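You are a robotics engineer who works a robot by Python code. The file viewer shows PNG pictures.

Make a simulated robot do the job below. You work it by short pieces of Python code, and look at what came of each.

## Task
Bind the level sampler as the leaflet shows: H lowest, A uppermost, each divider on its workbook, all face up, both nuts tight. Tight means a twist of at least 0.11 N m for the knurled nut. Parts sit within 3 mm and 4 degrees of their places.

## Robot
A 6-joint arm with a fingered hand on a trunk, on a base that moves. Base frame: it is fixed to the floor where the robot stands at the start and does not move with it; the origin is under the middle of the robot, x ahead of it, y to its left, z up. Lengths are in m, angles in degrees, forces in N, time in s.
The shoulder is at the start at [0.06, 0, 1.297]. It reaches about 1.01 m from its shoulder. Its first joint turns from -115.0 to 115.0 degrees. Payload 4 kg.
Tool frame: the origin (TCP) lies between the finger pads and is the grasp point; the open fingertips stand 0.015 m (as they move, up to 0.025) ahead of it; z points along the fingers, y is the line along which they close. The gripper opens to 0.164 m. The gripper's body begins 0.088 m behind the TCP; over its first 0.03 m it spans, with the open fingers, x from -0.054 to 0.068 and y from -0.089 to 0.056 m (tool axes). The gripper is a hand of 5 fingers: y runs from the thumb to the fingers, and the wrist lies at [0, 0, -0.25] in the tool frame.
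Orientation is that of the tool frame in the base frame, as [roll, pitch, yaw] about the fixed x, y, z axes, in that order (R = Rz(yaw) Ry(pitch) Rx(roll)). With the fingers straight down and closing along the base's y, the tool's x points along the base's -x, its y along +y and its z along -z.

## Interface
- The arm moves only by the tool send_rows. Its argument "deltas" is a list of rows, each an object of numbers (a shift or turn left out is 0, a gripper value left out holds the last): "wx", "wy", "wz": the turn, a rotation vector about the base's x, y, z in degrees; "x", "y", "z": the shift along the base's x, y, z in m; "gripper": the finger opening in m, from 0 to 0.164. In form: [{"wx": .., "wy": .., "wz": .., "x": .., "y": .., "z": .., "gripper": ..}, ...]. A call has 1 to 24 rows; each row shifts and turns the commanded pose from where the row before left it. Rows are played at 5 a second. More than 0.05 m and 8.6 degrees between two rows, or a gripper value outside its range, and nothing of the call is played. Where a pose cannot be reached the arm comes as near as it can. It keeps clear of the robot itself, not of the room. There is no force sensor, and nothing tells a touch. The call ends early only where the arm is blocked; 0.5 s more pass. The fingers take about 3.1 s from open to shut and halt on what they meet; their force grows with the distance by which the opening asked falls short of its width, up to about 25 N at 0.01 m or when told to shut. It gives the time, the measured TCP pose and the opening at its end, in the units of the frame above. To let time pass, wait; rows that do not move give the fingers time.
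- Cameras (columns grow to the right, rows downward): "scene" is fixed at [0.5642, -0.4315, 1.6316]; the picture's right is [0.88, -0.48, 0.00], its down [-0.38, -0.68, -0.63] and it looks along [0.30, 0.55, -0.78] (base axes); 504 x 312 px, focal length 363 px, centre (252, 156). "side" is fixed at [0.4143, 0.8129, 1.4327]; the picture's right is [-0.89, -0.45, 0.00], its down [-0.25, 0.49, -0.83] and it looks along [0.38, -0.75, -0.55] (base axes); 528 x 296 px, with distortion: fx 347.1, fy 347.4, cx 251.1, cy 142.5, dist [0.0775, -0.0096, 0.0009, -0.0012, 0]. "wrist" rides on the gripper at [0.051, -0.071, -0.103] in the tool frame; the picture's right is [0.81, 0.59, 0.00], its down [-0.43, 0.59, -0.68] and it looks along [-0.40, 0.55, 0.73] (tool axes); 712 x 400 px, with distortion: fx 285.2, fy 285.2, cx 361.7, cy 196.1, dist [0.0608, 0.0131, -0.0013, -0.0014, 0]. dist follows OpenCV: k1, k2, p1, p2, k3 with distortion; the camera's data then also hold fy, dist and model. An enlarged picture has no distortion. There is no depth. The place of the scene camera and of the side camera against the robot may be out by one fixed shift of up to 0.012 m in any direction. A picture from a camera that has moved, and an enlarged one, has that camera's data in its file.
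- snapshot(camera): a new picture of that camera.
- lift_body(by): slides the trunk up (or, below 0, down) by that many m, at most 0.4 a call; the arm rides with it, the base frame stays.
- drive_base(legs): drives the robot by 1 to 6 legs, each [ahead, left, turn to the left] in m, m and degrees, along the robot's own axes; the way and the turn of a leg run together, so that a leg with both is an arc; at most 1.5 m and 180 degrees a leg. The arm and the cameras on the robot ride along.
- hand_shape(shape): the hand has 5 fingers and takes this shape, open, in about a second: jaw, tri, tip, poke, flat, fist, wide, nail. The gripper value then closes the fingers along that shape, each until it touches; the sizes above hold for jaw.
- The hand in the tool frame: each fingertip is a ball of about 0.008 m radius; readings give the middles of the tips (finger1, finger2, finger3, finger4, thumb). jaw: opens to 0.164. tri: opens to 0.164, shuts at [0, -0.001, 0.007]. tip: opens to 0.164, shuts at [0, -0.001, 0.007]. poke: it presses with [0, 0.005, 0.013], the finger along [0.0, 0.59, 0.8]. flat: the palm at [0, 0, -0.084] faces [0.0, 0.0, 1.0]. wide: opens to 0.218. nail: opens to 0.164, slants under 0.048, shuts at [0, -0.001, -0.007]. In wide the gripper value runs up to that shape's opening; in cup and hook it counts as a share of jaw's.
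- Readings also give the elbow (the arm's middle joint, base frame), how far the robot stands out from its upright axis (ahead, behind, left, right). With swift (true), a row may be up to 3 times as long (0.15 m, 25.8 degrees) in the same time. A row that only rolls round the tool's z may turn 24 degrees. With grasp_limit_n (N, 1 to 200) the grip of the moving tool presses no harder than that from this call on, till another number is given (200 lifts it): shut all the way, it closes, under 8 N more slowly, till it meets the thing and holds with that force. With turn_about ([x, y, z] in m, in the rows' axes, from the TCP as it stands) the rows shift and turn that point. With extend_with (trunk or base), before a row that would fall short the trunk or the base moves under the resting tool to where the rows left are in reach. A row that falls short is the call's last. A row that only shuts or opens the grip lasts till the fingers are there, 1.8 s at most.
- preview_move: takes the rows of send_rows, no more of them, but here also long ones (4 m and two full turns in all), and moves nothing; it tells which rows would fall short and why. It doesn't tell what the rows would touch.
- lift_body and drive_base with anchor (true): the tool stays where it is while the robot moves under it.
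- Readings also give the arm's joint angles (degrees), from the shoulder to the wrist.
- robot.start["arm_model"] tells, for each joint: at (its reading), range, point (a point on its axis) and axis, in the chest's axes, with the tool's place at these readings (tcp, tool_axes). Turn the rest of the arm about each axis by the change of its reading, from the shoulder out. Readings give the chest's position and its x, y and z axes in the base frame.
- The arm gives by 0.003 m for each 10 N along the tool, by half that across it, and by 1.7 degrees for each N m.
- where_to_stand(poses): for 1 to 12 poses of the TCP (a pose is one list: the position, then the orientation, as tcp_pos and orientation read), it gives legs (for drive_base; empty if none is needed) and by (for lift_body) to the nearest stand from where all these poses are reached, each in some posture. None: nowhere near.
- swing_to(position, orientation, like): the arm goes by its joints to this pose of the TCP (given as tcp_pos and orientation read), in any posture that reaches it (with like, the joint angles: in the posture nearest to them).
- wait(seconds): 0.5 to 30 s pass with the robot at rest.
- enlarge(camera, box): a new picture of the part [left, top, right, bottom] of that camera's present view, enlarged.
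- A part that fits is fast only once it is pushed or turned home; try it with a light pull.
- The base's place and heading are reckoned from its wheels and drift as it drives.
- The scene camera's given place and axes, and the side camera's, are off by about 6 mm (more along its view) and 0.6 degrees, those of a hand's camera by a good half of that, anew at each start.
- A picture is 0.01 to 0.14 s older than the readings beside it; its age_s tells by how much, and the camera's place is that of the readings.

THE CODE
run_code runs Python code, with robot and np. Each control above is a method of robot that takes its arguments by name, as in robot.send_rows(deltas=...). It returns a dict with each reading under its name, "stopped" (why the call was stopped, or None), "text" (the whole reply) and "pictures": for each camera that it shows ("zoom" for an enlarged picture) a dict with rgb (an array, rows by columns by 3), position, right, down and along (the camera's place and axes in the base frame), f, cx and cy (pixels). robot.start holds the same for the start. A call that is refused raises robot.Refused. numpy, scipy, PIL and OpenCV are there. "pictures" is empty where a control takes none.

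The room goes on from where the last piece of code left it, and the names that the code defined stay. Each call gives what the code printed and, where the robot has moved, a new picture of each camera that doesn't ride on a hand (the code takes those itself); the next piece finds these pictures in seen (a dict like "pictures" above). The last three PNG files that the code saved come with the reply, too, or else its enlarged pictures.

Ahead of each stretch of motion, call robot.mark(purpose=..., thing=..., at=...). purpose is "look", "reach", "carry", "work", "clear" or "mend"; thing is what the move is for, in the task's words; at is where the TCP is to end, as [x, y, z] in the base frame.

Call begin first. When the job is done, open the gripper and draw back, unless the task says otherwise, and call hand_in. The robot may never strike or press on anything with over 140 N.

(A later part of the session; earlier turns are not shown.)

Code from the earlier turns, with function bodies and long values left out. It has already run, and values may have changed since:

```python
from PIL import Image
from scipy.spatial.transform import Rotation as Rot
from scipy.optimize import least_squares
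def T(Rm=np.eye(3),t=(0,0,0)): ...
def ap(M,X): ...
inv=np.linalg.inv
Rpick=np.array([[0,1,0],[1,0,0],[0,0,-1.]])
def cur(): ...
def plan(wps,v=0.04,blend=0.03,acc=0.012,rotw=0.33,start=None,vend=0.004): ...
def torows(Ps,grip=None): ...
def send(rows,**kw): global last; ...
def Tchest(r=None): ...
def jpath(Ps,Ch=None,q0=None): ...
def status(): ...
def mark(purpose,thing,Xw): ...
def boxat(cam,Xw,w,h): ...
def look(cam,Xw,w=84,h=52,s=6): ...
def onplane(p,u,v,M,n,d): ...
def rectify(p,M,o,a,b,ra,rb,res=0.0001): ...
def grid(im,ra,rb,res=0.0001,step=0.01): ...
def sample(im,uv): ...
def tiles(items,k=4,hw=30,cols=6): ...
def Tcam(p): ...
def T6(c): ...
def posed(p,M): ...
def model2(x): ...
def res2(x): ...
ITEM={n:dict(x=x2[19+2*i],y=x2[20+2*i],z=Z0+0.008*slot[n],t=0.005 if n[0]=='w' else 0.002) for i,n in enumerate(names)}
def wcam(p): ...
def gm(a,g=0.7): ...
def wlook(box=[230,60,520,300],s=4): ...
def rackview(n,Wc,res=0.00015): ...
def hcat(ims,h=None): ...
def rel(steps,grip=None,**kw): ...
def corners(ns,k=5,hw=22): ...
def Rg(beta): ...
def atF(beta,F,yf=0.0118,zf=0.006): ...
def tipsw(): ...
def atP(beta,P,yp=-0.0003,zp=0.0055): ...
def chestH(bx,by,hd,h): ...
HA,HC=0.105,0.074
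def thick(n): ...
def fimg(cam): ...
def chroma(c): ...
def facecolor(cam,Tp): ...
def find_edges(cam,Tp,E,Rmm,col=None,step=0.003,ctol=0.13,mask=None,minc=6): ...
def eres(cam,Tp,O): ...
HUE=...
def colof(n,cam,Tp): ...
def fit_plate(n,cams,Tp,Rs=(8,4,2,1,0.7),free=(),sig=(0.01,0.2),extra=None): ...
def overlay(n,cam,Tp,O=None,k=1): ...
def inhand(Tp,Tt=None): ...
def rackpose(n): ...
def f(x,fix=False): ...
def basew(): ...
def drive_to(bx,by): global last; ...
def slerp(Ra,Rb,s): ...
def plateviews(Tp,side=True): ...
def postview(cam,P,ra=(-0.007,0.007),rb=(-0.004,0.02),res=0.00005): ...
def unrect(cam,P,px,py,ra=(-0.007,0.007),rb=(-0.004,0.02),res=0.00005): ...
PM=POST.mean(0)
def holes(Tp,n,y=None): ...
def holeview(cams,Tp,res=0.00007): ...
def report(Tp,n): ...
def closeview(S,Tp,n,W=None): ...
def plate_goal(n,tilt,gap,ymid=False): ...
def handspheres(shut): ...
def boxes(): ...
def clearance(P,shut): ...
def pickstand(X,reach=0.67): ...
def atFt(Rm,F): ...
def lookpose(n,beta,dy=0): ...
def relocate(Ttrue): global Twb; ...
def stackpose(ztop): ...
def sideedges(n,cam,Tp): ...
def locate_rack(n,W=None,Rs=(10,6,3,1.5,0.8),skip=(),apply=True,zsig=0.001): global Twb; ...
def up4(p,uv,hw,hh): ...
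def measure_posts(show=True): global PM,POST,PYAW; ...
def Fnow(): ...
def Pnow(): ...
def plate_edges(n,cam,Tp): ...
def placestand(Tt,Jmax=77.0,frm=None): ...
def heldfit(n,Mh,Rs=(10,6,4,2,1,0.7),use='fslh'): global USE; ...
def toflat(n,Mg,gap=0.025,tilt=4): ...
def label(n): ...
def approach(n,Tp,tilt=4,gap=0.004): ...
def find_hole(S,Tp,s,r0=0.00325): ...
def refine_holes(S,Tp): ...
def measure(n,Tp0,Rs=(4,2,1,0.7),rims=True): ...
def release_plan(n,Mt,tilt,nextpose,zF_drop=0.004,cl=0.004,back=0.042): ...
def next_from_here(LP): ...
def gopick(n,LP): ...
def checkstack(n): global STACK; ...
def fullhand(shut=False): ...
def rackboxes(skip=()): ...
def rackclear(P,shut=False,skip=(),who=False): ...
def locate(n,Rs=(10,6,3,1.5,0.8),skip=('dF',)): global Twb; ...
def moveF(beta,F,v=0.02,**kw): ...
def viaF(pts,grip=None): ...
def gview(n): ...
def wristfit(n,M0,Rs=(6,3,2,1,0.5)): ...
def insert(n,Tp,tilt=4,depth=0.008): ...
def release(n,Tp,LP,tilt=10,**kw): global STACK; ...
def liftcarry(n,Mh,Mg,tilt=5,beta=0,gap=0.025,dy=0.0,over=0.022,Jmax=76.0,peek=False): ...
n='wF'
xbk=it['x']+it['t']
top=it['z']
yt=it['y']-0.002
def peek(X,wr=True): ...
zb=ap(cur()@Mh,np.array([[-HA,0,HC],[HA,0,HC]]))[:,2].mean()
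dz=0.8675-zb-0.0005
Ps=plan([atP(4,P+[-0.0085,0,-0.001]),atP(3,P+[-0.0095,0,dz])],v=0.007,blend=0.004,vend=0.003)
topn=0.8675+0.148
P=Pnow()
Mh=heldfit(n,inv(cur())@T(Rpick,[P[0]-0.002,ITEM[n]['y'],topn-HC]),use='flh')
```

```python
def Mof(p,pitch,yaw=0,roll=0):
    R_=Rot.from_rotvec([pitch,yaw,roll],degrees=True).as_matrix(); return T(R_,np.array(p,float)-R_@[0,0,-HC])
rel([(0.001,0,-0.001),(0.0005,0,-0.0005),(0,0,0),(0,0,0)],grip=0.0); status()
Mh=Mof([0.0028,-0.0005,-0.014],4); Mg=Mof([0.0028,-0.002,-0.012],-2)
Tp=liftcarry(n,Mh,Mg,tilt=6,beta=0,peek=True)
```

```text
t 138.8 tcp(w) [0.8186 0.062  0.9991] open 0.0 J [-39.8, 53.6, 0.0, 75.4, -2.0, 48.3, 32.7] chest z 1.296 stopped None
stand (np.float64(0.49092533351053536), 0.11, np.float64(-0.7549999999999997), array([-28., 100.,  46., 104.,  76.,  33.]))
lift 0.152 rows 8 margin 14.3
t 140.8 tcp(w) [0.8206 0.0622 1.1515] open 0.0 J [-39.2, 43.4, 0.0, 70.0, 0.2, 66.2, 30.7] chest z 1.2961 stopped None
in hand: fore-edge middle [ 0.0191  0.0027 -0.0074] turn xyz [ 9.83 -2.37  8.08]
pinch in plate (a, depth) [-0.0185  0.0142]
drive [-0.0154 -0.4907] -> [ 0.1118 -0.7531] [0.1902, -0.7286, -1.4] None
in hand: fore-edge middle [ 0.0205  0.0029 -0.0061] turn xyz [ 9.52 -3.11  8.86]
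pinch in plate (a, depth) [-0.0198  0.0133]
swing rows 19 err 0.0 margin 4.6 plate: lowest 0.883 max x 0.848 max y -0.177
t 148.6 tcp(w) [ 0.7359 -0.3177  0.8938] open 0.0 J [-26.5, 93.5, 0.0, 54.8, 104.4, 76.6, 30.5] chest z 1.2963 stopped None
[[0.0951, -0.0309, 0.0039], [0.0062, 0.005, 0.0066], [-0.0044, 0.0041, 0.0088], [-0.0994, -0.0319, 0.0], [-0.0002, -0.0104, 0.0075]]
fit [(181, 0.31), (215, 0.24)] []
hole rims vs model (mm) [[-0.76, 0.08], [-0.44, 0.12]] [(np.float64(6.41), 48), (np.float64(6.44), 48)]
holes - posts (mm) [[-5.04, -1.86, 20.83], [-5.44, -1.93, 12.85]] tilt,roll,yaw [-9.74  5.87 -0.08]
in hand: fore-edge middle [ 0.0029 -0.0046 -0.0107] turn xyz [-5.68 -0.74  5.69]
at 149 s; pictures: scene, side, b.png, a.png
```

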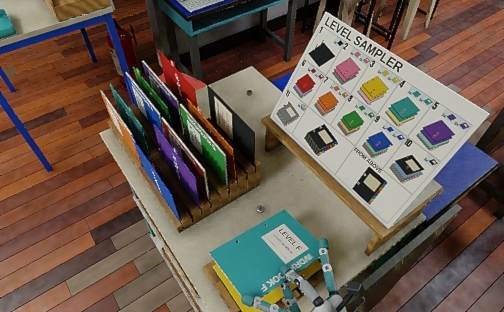

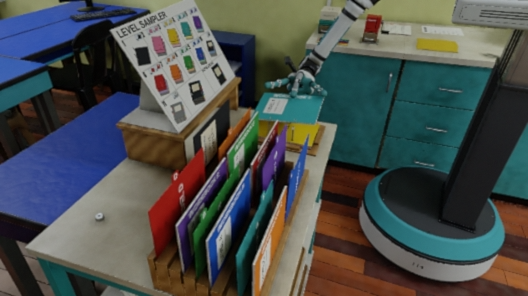

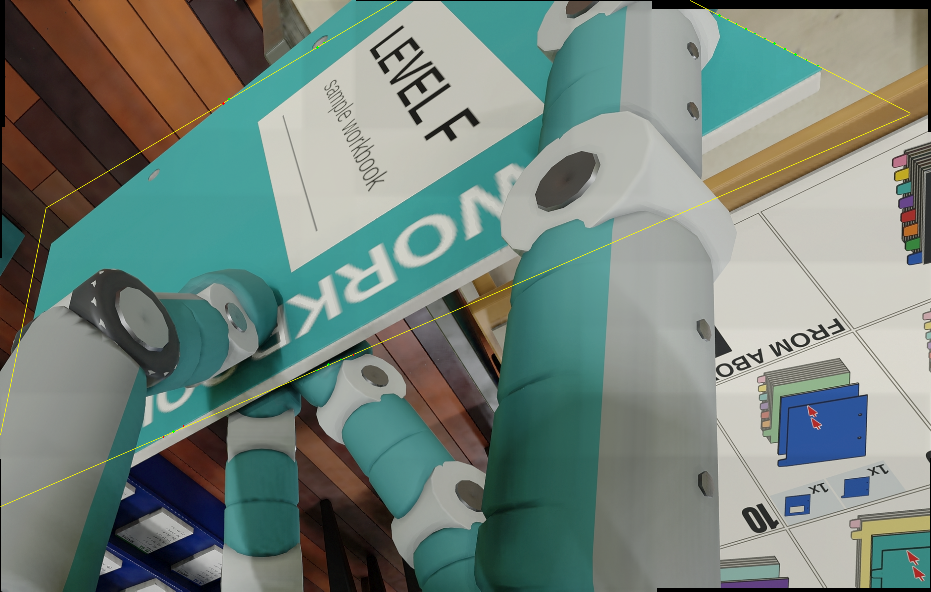

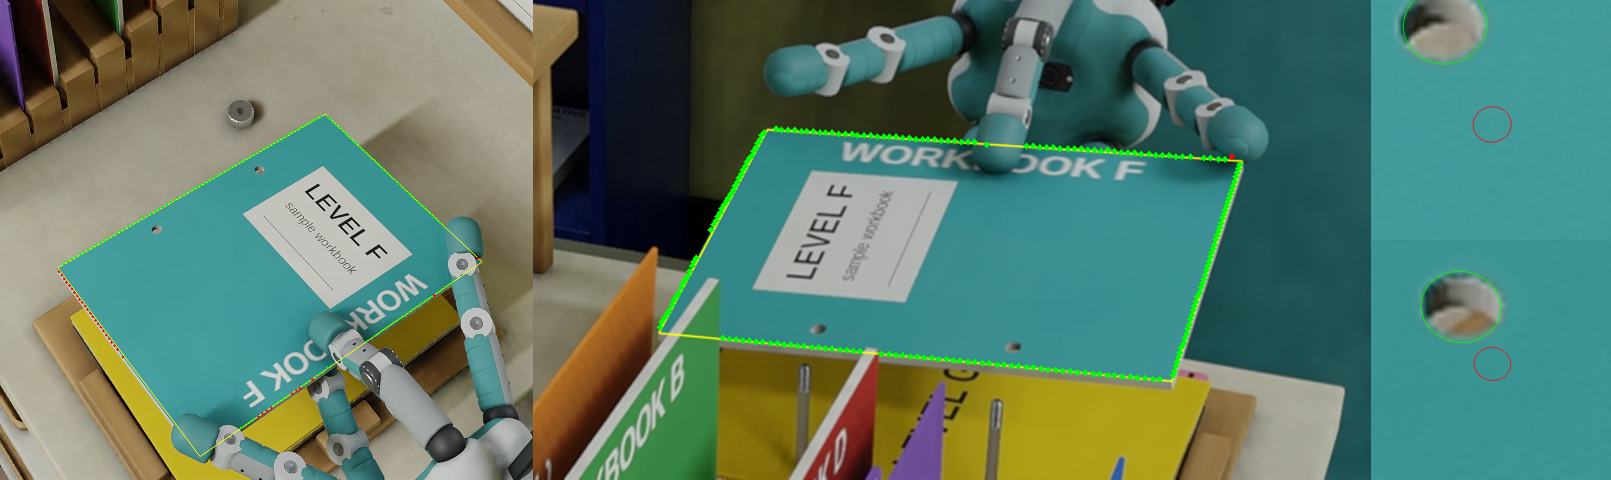

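```python
Tp=approach(n,Tp,tilt=7.5)
```

```text
rows 4 margin 3.3 clear 0.0316
t 149.9 tcp(w) [ 0.7401 -0.3169  0.8782] open 0.0 J [-26.5, 99.5, 0.0, 46.7, 105.4, 78.1, 26.6] chest z 1.2963 stopped None
fit [(199, 0.35), (216, 0.23)] []
hole rims vs model (mm) [[-0.55, 0.15], [-0.31, 0.1]] [(np.float64(6.36), 48), (np.float64(6.36), 48)]
holes - posts (mm) [[-1.34, -0.16, 5.67], [-1.32, 0.9, 5.42]] tilt,roll,yaw [-7.53  0.27  0.25]
at 150 s; pictures: scene, side, a.png
```

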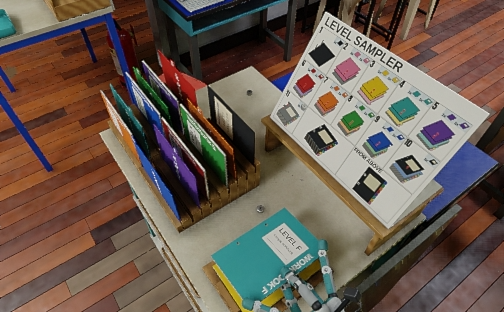

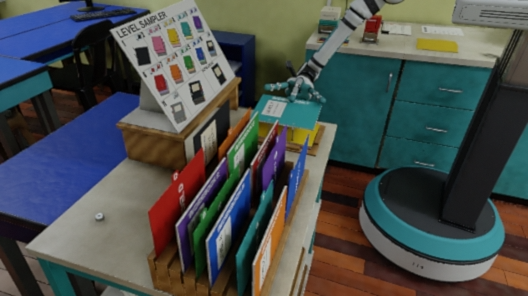

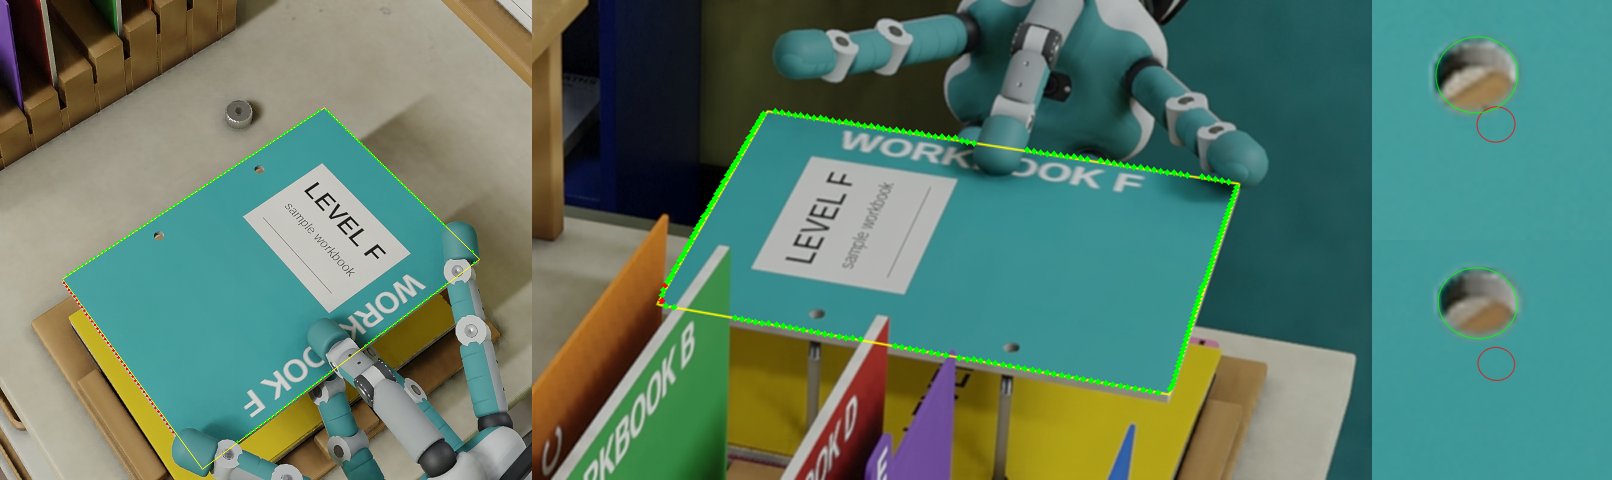

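```python
Tp=insert(n,Tp,tilt=7,depth=0.010)
```

```text
clear 0.0172
t 152.4 tcp(w) [ 0.7422 -0.3177  0.8611] open 0.0 J [-26.5, 103.5, 0.0, 41.8, 106.4, 77.8, 26.8] chest z 1.2971 stopped None
fit [(201, 0.41), (210, 0.25)] []
hole rims vs model (mm) [[-0.5, 0.21], [-0.35, 0.03]] [(np.float64(6.47), 45), (np.float64(6.43), 39)]
holes - posts (mm) [[0.37, -0.49, -6.76], [0.39, 0.43, -6.29]] tilt,roll,yaw [-5.19 -0.23  0.12]
at 152 s; pictures: scene, side, a.png
```

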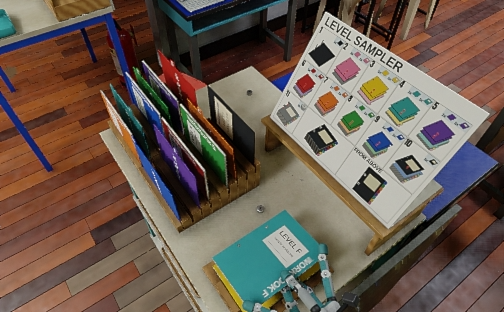

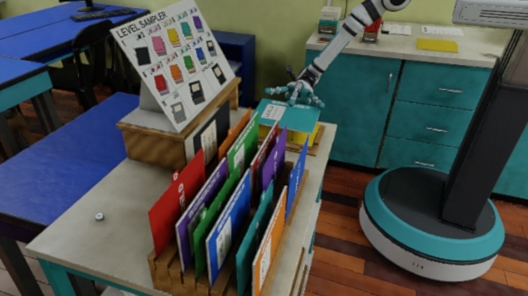

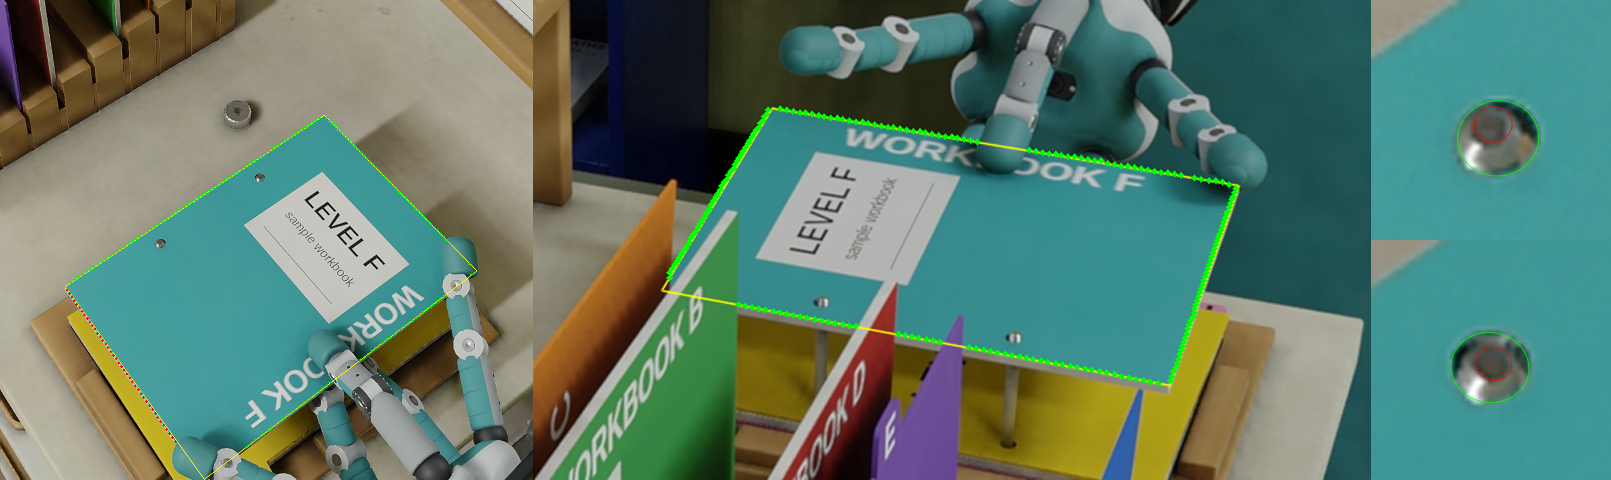

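```python
LP=lookpose('dF',0,-0.002); release(n,Tp,LP)
prev=n; n='dF'; gopick(n,LP); checkstack(prev); Wc=locate(n)
```

```text
release: hole gap, tilt [-0.0315 10.    ] tcp [ 0.7404 -0.3166  0.8466] drop 0.011 rows 4 22 clear [0.0043 0.0056 0.0045 0.004  0.0049 0.0061 0.0084] joints [0.   3.48 8.46]
min J4 40.0 rack clear 0.087 on the drive 0.027
t 154.7 tcp(w) [ 0.7399 -0.3148  0.8459] open 0.0167 J [-26.9, 101.4, 0.0, 45.4, 104.9, 73.6, 26.0] chest z 1.2971 stopped None
planned [ 0.7404 -0.3166  0.8466]
t 159.6 tcp(w) [ 0.6189 -0.2889  0.9984] open 0.0154 J [-54.0, 54.1, 0.0, 74.7, -0.2, 51.2, 46.1] chest z 1.2961 stopped None
drive [-0.0384  0.5773] -> [ 0.1445 -0.1705] [0.1574, -0.146, -1.5] None
t 163.8 tcp(w) [0.6581 0.289  1.0006] open 0.0154 J [-53.9, 54.0, 0.0, 74.7, -0.2, 51.2, 46.0] chest z 1.2965 stopped None
post match 0.66 [0.52 0.43 0.  ]; post match 0.9 [0.52 0.22 0.  ]; [ 0.7423 -0.1932  0.8554] -0.25 0.0801
fit [(214, 0.3), (119, 0.33)] []
top of wF at 0.8073 expected 0.8054
holes - posts (mm) [[0.26, -0.82, -51.5], [0.15, -0.54, -51.28]] tilt,roll,yaw [ 0.71 -0.04 -0.04]
hand is really at (mm) [ 3.   4.5 -0.7] turn [0.05 0.02 0.02] {'dA': (55, np.float64(-0.1)), 'dE': (0, np.float64(-0.0)), 'wD': (19, np.float64(0.0)), 'wC': (57, np.float64(-0.0)), 'wA': (80, np.float64(-0.0)), 'dB': (60, np.float64(0.1))}
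at 164 s; pictures: scene, side, b.png, c.png, a.png
```

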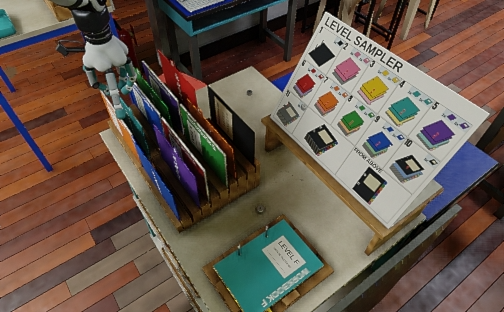

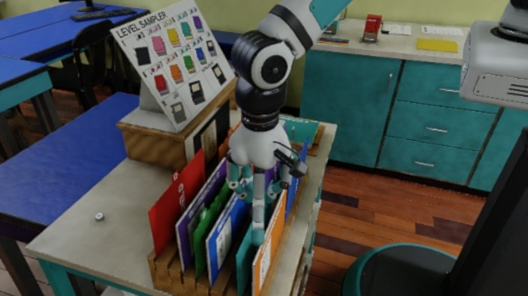

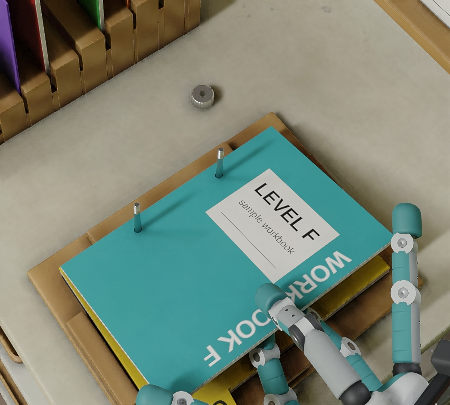

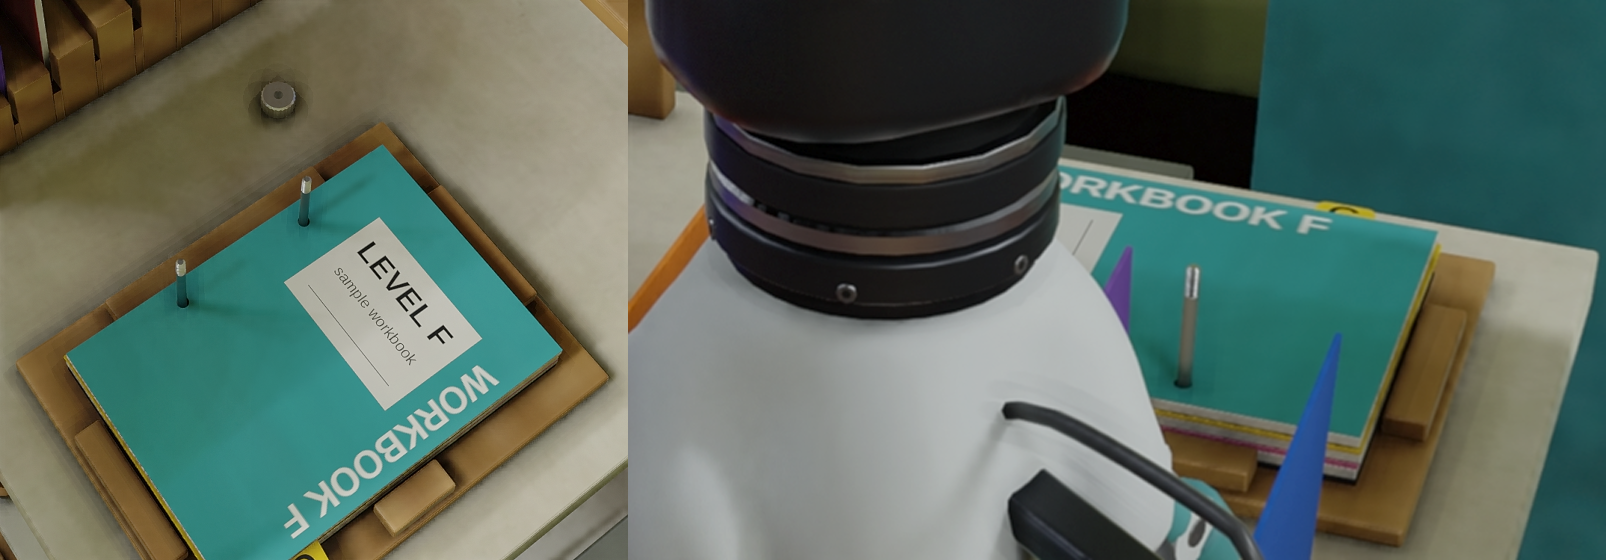

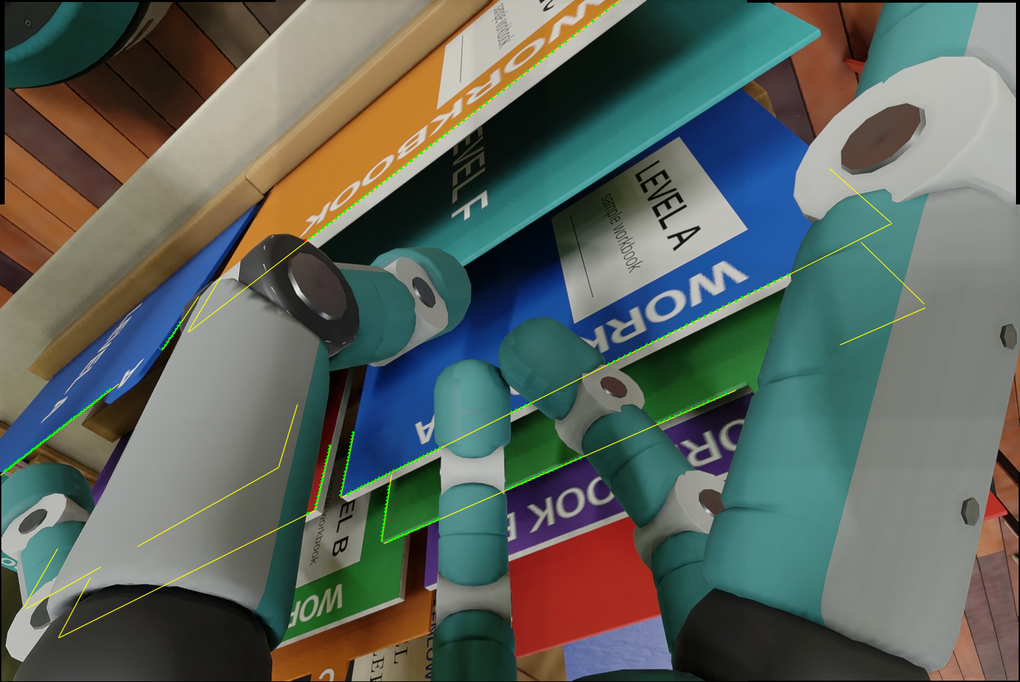

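```python
def fitx(m,Wc,Rs=(12,6,3,1.5)):
    """lean of one rack part (x of its top edge) from the posed wrist picture"""
    v=ITEM[m]; x0=v['x']; fimg(Wc) if 'f_' not in Wc else None
    for R in Rs:
        P=rackpose(m); O=find_edges(Wc,P,sideedges(m,Wc,P),R,np.array(HUE[m[1]],float),step=0.002,ctol=0.2)
        if not len(O): break
        def f(x):
            v['x']=x[0]; return eres(Wc,rackpose(m),O)
        v['x']=float(least_squares(f,[v['x']],loss='cauchy',f_scale=max(0.8,R*0.5),x_scale=0.001).x[0])
    e=eres(Wc,rackpose(m),O); print(m,'x',round(x0,4),'->',round(v['x'],4),int((np.abs(e)<1.5).sum()),'of',len(O))
fitx('dF',Wc)
Image.fromarray(rackview(n,Wc)).save('a.png'); print(tipsw())
```

```text
dF x 0.6618 -> 0.6625 55 of 69
[[0.6249 0.4047 1.0083]
 [0.6722 0.3023 0.994 ]
 [0.6746 0.2844 0.9937]
 [0.6239 0.1805 1.0106]
 [0.6456 0.2935 0.9932]]
at 164 s; pictures: a.png
```

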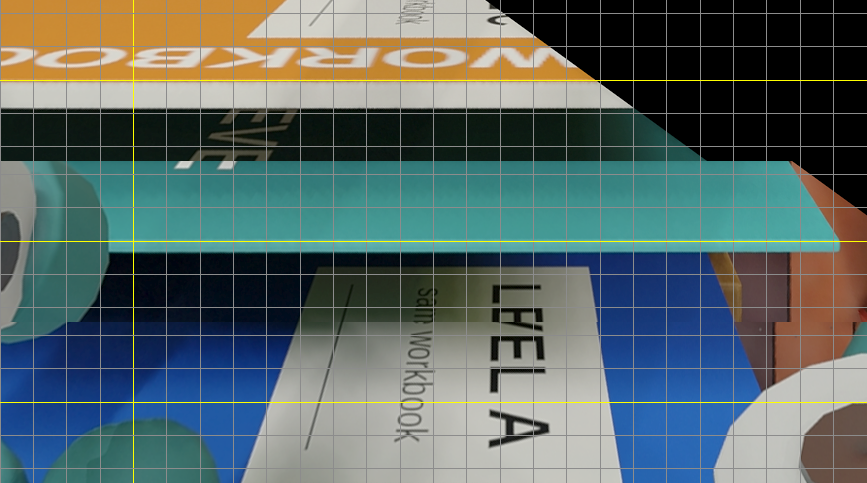

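```python
it=ITEM[n]; xm=it['x']+it['t']/2; xbk=it['x']+it['t']; top=it['z']; yt=it['y']-0.001
G=atP(0,[xm+0.001,yt,top-0.009]); mark('reach',label(n),G[:3,3])
send(torows(plan([atP(0,[xm+0.001,yt,top+0.018]),G],v=[0.02,0.012],blend=0.008))); status(); print(tipsw()-[xm,yt,top])
peek([xm,yt,top])
```

```text
t 165.2 tcp(w) [0.6647 0.2893 0.9383] open 0.0154 J [-53.6, 60.6, 0.0, 72.2, -0.5, 47.5, 45.9] chest z 1.2965 stopped None
[[-0.0353  0.1112  0.0033]
 [ 0.0124  0.0088 -0.0103]
 [ 0.0148 -0.009  -0.0105]
 [-0.034  -0.1152  0.0101]
 [-0.0142 -0.0001 -0.0109]]
at 165 s; pictures: scene, side, a.png
```

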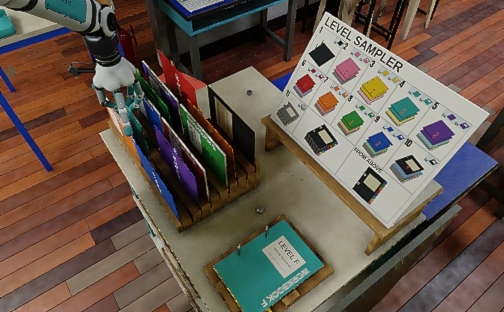

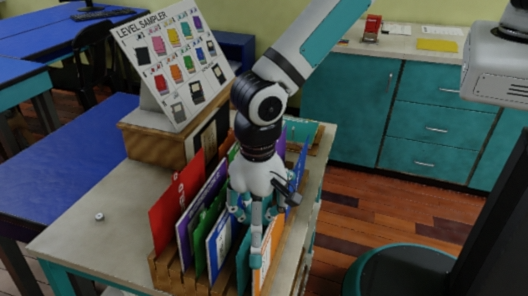

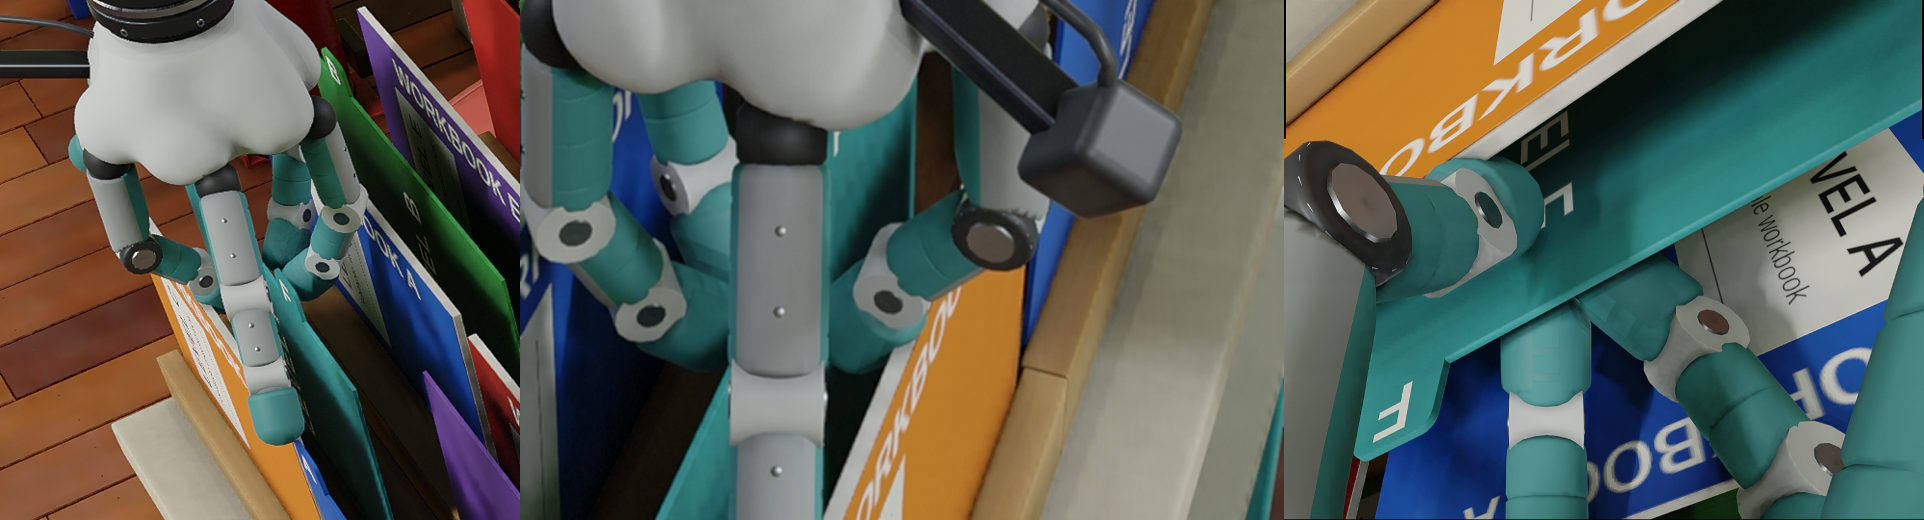

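```python
rel([(0,0,0)]*3,grip=0.0); status()
Mh=Mof([0.001,-0.002,-0.004],9); Mg=Mof([0.001,-0.002,-0.004],8)
Tp=liftcarry(n,Mh,Mg,tilt=4,beta=8,gap=0.028)
```

```text
t 166.8 tcp(w) [0.6654 0.291  0.9375] open 0.0001 J [-53.5, 60.4, 0.0, 72.8, -0.2, 46.7, 45.5] chest z 1.2964 stopped None
stand (np.float64(0.47178850146675766), 0.15, np.float64(-0.6379999999999999), array([-16.,  87.,  72.,  93.,  76.,  22.]))
lift 0.147 rows 8 margin 30.4
t 169.0 tcp(w) [0.6625 0.2898 1.0844] open 0.0001 J [-55.6, 42.6, 0.0, 81.9, -7.2, 50.3, 52.5] chest z 1.2965 stopped None
drive [ 0.0672 -0.467 ] -> [ 0.1516 -0.6398] [0.2142, -0.6162, -1.3] None
swing rows 19 err 0.0 margin 5.2 plate: lowest 0.884 max x 0.847 max y -0.08
t 176.5 tcp(w) [ 0.7421 -0.3244  0.8919] open 0.0001 J [-16.5, 81.5, 0.0, 78.0, 94.0, 75.6, 21.0] chest z 1.296 stopped None
[[0.0959, -0.0309, 0.0026], [0.0062, 0.0087, 0.0084], [-0.0061, 0.0086, 0.0087], [-0.089, -0.0297, 0.0055], [0.0001, -0.0027, 0.0035]]
fit [(186, 0.29), (219, 0.24)] []
hole rims vs model (mm) [[-0.33, 0.14], [-0.15, 0.05]] [(np.float64(6.45), 46), (np.float64(6.53), 44)]
holes - posts (mm) [[-5.66, -12.57, 28.05], [-6.02, -9.84, 34.03]] tilt,roll,yaw [ 0.31 -4.17  1.72]
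in hand: fore-edge middle [-0.0014  0.0077 -0.0147] turn xyz [12.53 -1.96 -4.61]
at 176 s; pictures: scene, side, a.png
```

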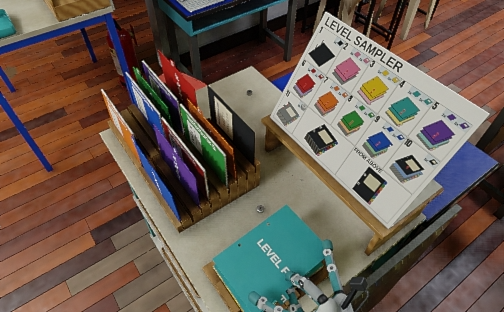

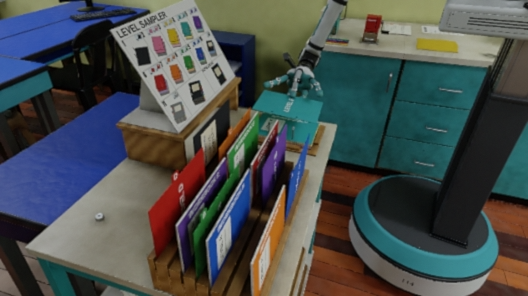

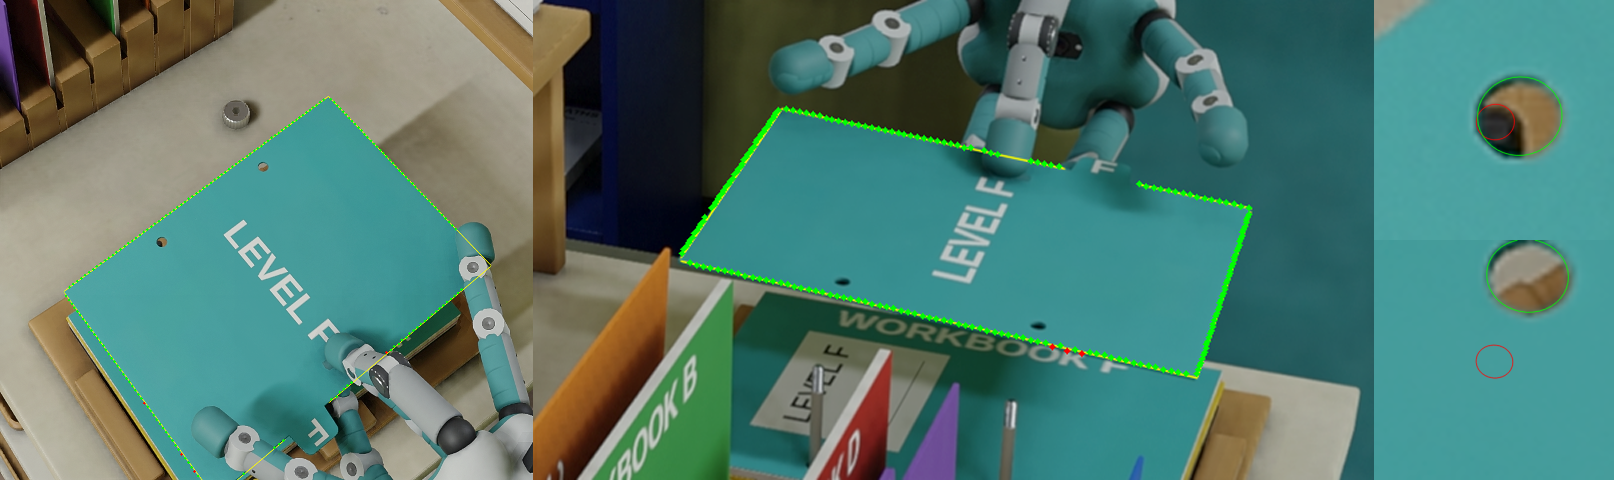

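```python
Tp=approach(n,Tp,tilt=3)
```

```text
rows 3 margin 5.7 clear 0.0337
t 177.6 tcp(w) [ 0.744  -0.3128  0.8721] open 0.0001 J [-18.1, 82.7, 0.0, 76.8, 95.1, 71.9, 25.5] chest z 1.296 stopped None
fit [(189, 0.29), (197, 0.7)] []
hole rims vs model (mm) [[-0.44, 0.16], [-0.24, 0.03]] [(np.float64(6.39), 43), (np.float64(6.34), 41)]
holes - posts (mm) [[-1.29, -0.01, 3.16], [-1.4, 0.1, 3.48]] tilt,roll,yaw [-2.86 -0.11 -0.17]
at 178 s; pictures: scene, side, a.png
```

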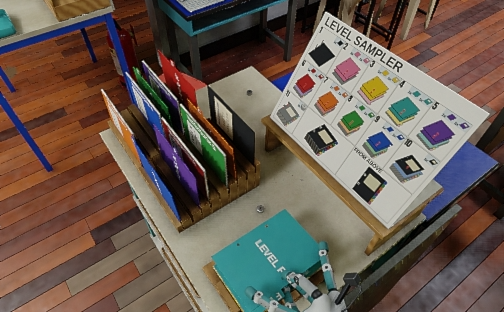

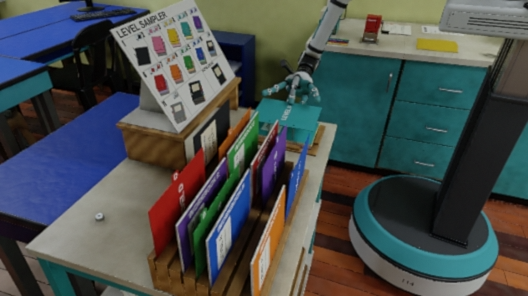

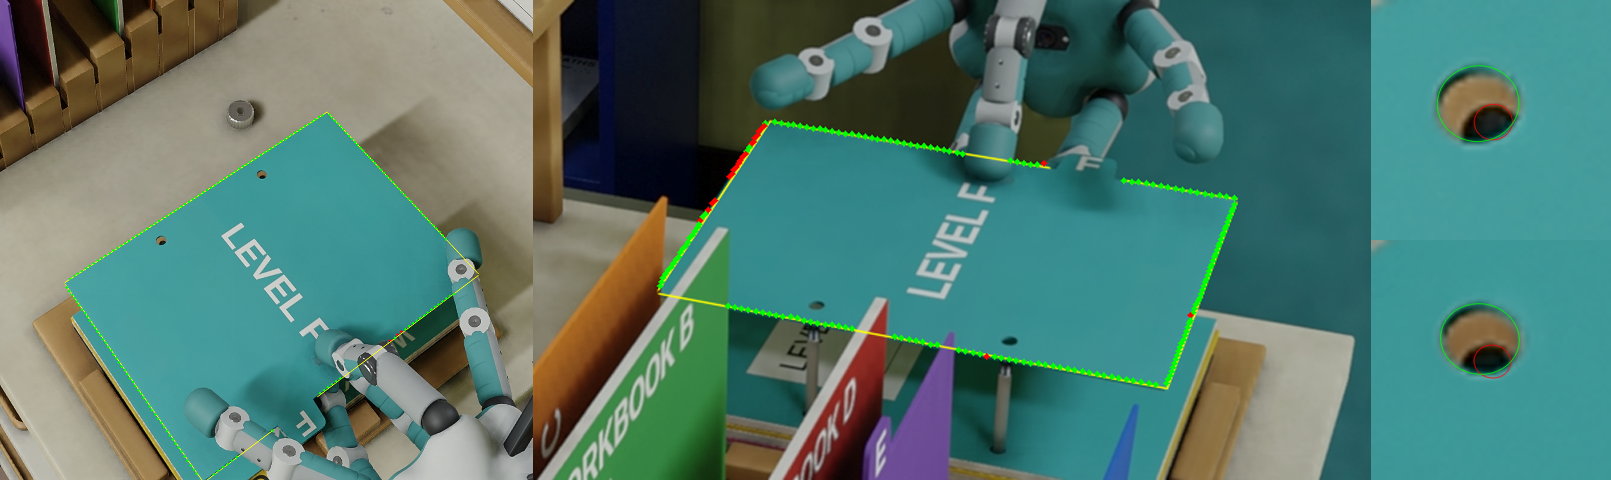

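```python
Tp=insert(n,Tp,tilt=3)
```

```text
clear 0.0232
t 179.1 tcp(w) [ 0.7433 -0.3141  0.8586] open 0.0001 J [-18.1, 84.6, 0.0, 74.9, 95.3, 71.6, 25.7] chest z 1.2959 stopped None
fit [(166, 0.28), (172, 0.59)] []
holes not found [(array([-0.0397,  0.0619]), np.float64(0.0033037969407678823), 15), (array([0.0409, 0.0621]), np.float64(0.0034498290597908396), 17)]
holes - posts (mm) [[0.34, -0.36, -7.26], [0.23, -0.5, -7.52]] tilt,roll,yaw [-1.88  0.31 -0.34]
at 179 s; pictures: scene, side, a.png
```

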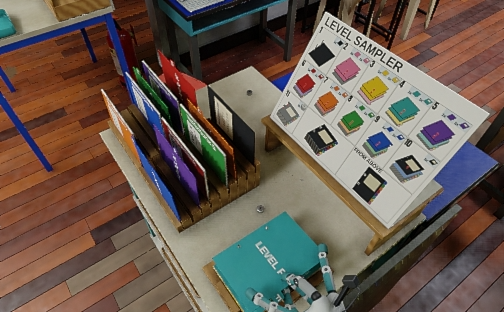

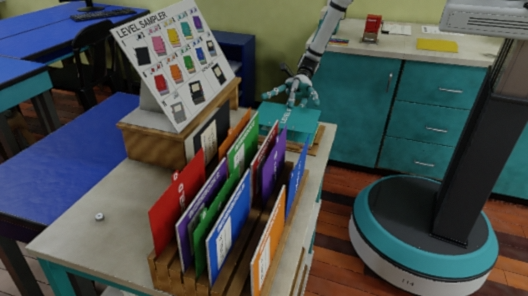

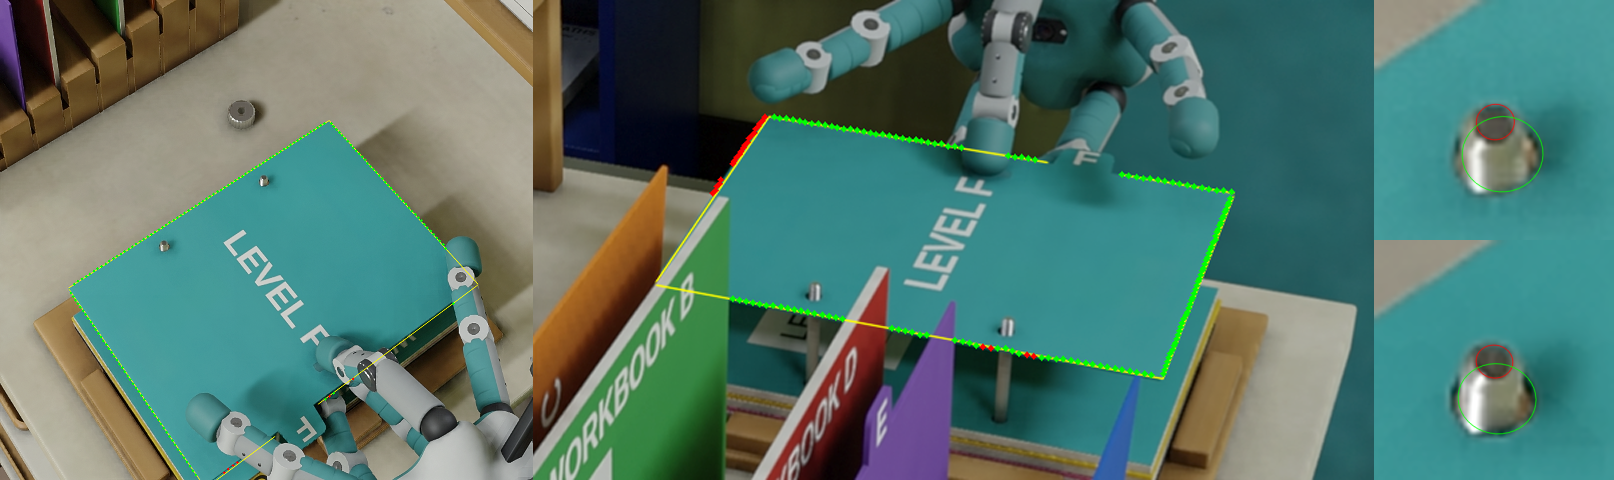

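```python
n2='wE'; v=ITEM[n2]
for b in (0,-4,-8,-12):
    for d in (0.012,0.015,0.018,0.021):
        G=atP(b,[v['x']+v['t']/2+0.003,v['y']-0.003,v['z']-d]); r=rackclear(G,False,(n,n2),who=True); print(b,d,r)
```

```text
0 0.012 (np.float64(-0.0016), array([0.827, 0.317, 1.003]), array([ 0.027,  0.037, -0.036,  0.014]))
0 0.015 (np.float64(-0.0023), array([0.742, 0.395, 0.966]), array([ 0.112, -0.036, -0.009,  0.011]))
0 0.018 (np.float64(-0.0048), array([0.742, 0.395, 0.966]), array([ 0.112, -0.036, -0.009,  0.011]))
0 0.021 (np.float64(-0.0065), array([0.742, 0.395, 0.966]), array([ 0.112, -0.036, -0.009,  0.011]))
-4 0.012 (np.float64(-0.0045), array([0.827, 0.317, 1.003]), array([ 0.027,  0.037, -0.036,  0.014]))
-4 0.015 (np.float64(-0.0045), array([0.827, 0.317, 1.003]), array([ 0.027,  0.037, -0.036,  0.014]))
-4 0.018 (np.float64(-0.0045), array([0.827, 0.317, 1.003]), array([ 0.027,  0.037, -0.036,  0.014]))
-4 0.021 (np.float64(-0.0052), array([0.742, 0.395, 0.966]), array([ 0.112, -0.036, -0.009,  0.011]))
-8 0.012 (np.float64(-0.0071), array([0.827, 0.317, 1.003]), array([ 0.027,  0.037, -0.036,  0.014]))
-8 0.015 (np.float64(-0.0071), array([0.827, 0.317, 1.003]), array([ 0.027,  0.037, -0.036,  0.014]))
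-8 0.018 (np.float64(-0.0071), array([0.827, 0.317, 1.003]), array([ 0.027,  0.037, -0.036,  0.014]))
-8 0.021 (np.float64(-0.0071), array([0.827, 0.396, 0.99 ]), array([-0.027,  0.037, -0.036,  0.014]))
-12 0.012 (np.float64(-0.0095), array([0.827, 0.317, 1.003]), array([ 0.027,  0.037, -0.036,  0.014]))
-12 0.015 (np.float64(-0.0095), array([0.827, 0.317, 1.003]), array([ 0.027,  0.037, -0.036,  0.014]))
-12 0.018 (np.float64(-0.0095), array([0.827, 0.396, 0.99 ]), array([-0.027,  0.037, -0.036,  0.014]))
-12 0.021 (np.float64(-0.0095), array([0.827, 0.396, 0.99 ]), array([-0.027,  0.037, -0.036,  0.014]))
at 179 s; pictures: none, as the robot has not moved
```

```python
STACK=0.8070
LP=lookpose('wE',4,-0.002); release(n,Tp,LP)
prev=n; n='wE'; gopick(n,LP); checkstack(prev); Wc=locate(n,skip=())
v=ITEM[n]
for b in (2,4,6):
    for d in (0.005,0.007,0.009):
        G=atP(b,[v['x']+v['t']/2+0.001,v['y']-0.002,v['z']-d]); print(b,d,rackclear(G,False,(n,),who=True))
```

```text
release: hole gap, tilt [-0.0373 10.    ] tcp [ 0.7431 -0.3111  0.8456] drop 0.005 rows 7 19 clear [0.0045 0.0038 0.0112 0.0231 0.0359 0.0522 0.069 ] joints [0.   9.59 6.7 ]
min J4 72.0 rack clear 0.077 on the drive 0.032
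t 182.0 tcp(w) [ 0.7438 -0.3123  0.8469] open 0.0158 J [-19.6, 81.4, 0.0, 77.7, 93.4, 63.5, 26.9] chest z 1.296 stopped None
planned [ 0.7431 -0.3111  0.8456]
t 186.2 tcp(w) [ 0.732  -0.2256  1.0307] open 0.0148 J [-48.0, 51.8, 0.0, 73.4, -3.2, 51.5, 41.8] chest z 1.2965 stopped None
drive [-0.0305  0.5144] -> [ 0.1995 -0.1242] [0.2042, -0.0985, -2.1] None
t 189.9 tcp(w) [0.781  0.2858 1.0304] open 0.0148 J [-47.9, 51.8, 0.0, 73.6, -3.1, 51.4, 41.8] chest z 1.2965 stopped None
post match 0.65 [1.3  2.89 0.  ]; post match 0.87 [0.43 0.42 0.  ]; [ 0.7427 -0.1919  0.8554] -1.88 0.0793
fit [(178, 0.23), (159, 0.18)] []
top of dF at 0.8082 expected 0.8086
holes - posts (mm) [[-0.59, -2.87, -48.67], [0.17, -0.57, -48.6]] tilt,roll,yaw [ 0.13  0.06 -0.21]
hand is really at (mm) [-7.2 -0.5 -0.2] turn [ 0.08 -0.02  0.32] {'dE': (27, np.float64(-0.9)), 'wD': (50, np.float64(0.3)), 'wB': (10, np.float64(0.3)), 'dC': (0, np.float64(-0.0)), 'cov': (45, np.float64(-0.3)), 'wA': (76, np.float64(0.4)), 'dB': (64, np.float64(0.3)), 'wE': (56, np.float64(-0.0)), 'dD': (63, np.float64(0.0))}
2 0.005 (np.float64(0.0037), array([0.742, 0.395, 0.966]), array([ 0.   , -0.021, -0.002,  0.011]))
2 0.007 (np.float64(0.0025), array([0.742, 0.395, 0.966]), array([ 0.   , -0.021, -0.002,  0.011]))
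2 0.009 (np.float64(0.0014), array([0.742, 0.395, 0.966]), array([ 0.   , -0.021, -0.002,  0.011]))
4 0.005 (np.float64(0.0031), array([0.742, 0.395, 0.966]), array([ 0.   , -0.021, -0.002,  0.011]))
4 0.007 (np.float64(0.0019), array([0.742, 0.395, 0.966]), array([ 0.   , -0.021, -0.002,  0.011]))
4 0.009 (np.float64(0.0009), array([0.742, 0.395, 0.966]), array([ 0.   , -0.021, -0.002,  0.011]))
6 0.005 (np.float64(0.0024), array([0.742, 0.395, 0.966]), array([ 0.   , -0.021, -0.002,  0.011]))
6 0.007 (np.float64(0.0013), array([0.742, 0.395, 0.966]), array([ 0.   , -0.021, -0.002,  0.011]))
6 0.009 (np.float64(0.0004), array([0.742, 0.395, 0.966]), array([ 0.   , -0.021, -0.002,  0.011]))
at 190 s; pictures: scene, side, b.png, c.png, a.png
```

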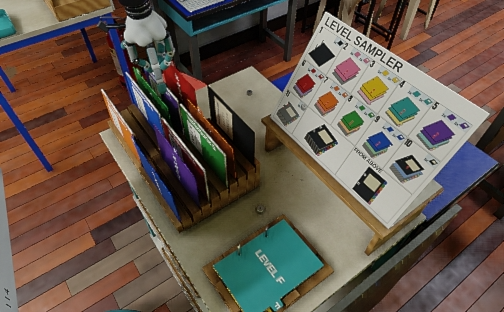

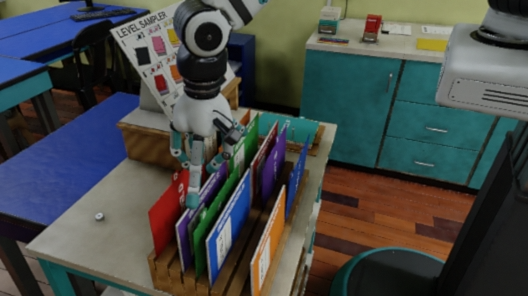

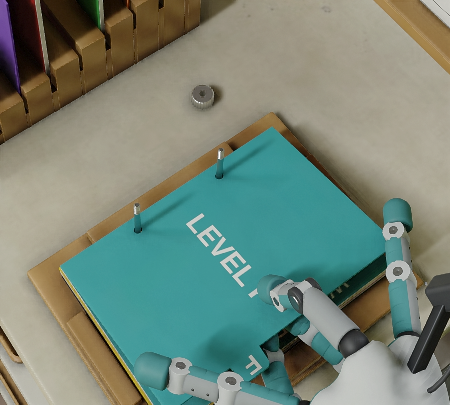

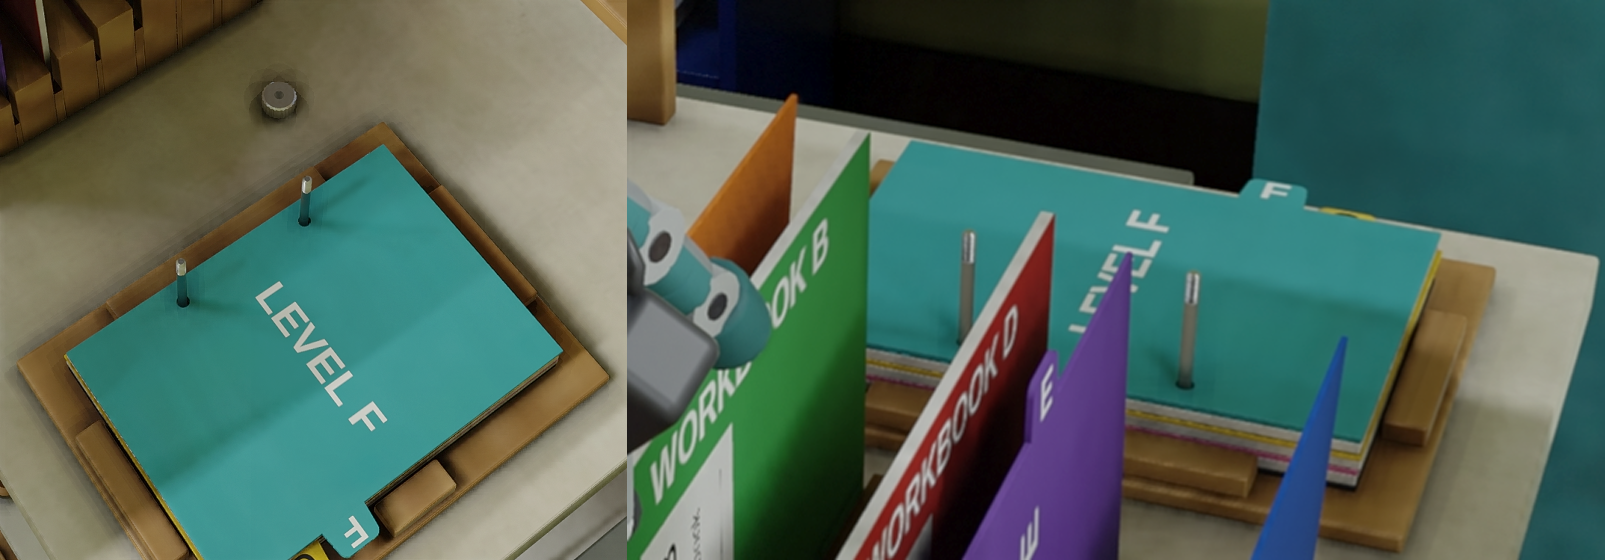

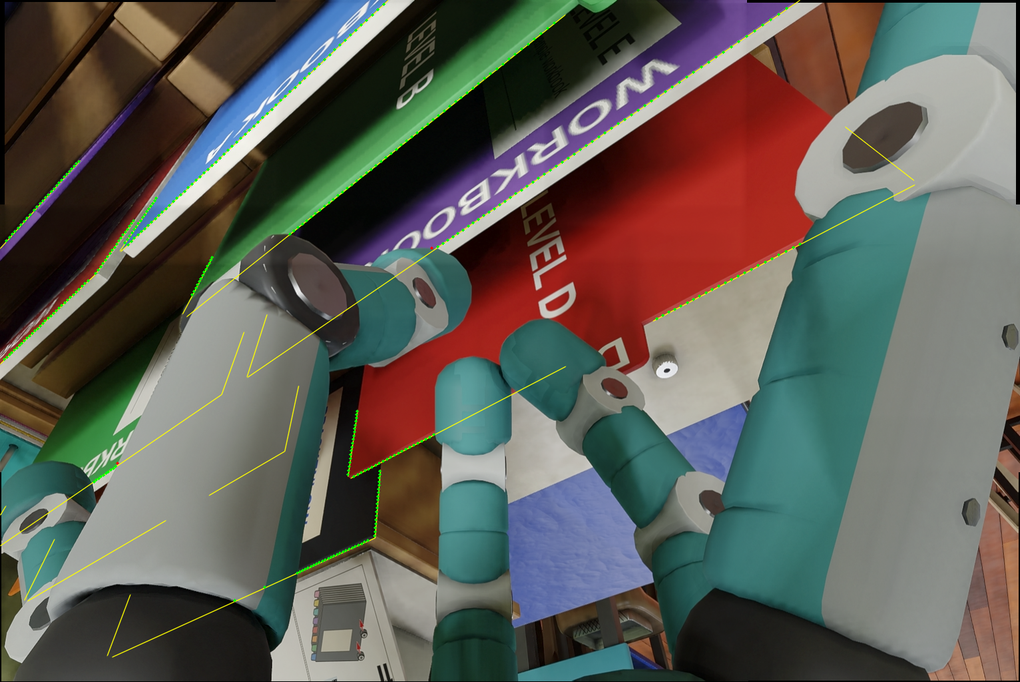

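```python
S=look('scene',PM,84,60)
ims=[]
for p in [(0.7022,-0.1932),(0.7823,-0.1935)]:
    ra=(-0.008,0.008); rb=(-0.008,0.008)
    ims.append(grid(gm(rectify(S,np.eye(4),[p[0],p[1],0.8554],[1,0,0],[0,-1,0],ra,rb,0.00003)),ra,rb,0.00003,0.002))
Image.fromarray(np.hstack(ims)).save('a.png')
```

```text
at 190 s; pictures: a.png
```

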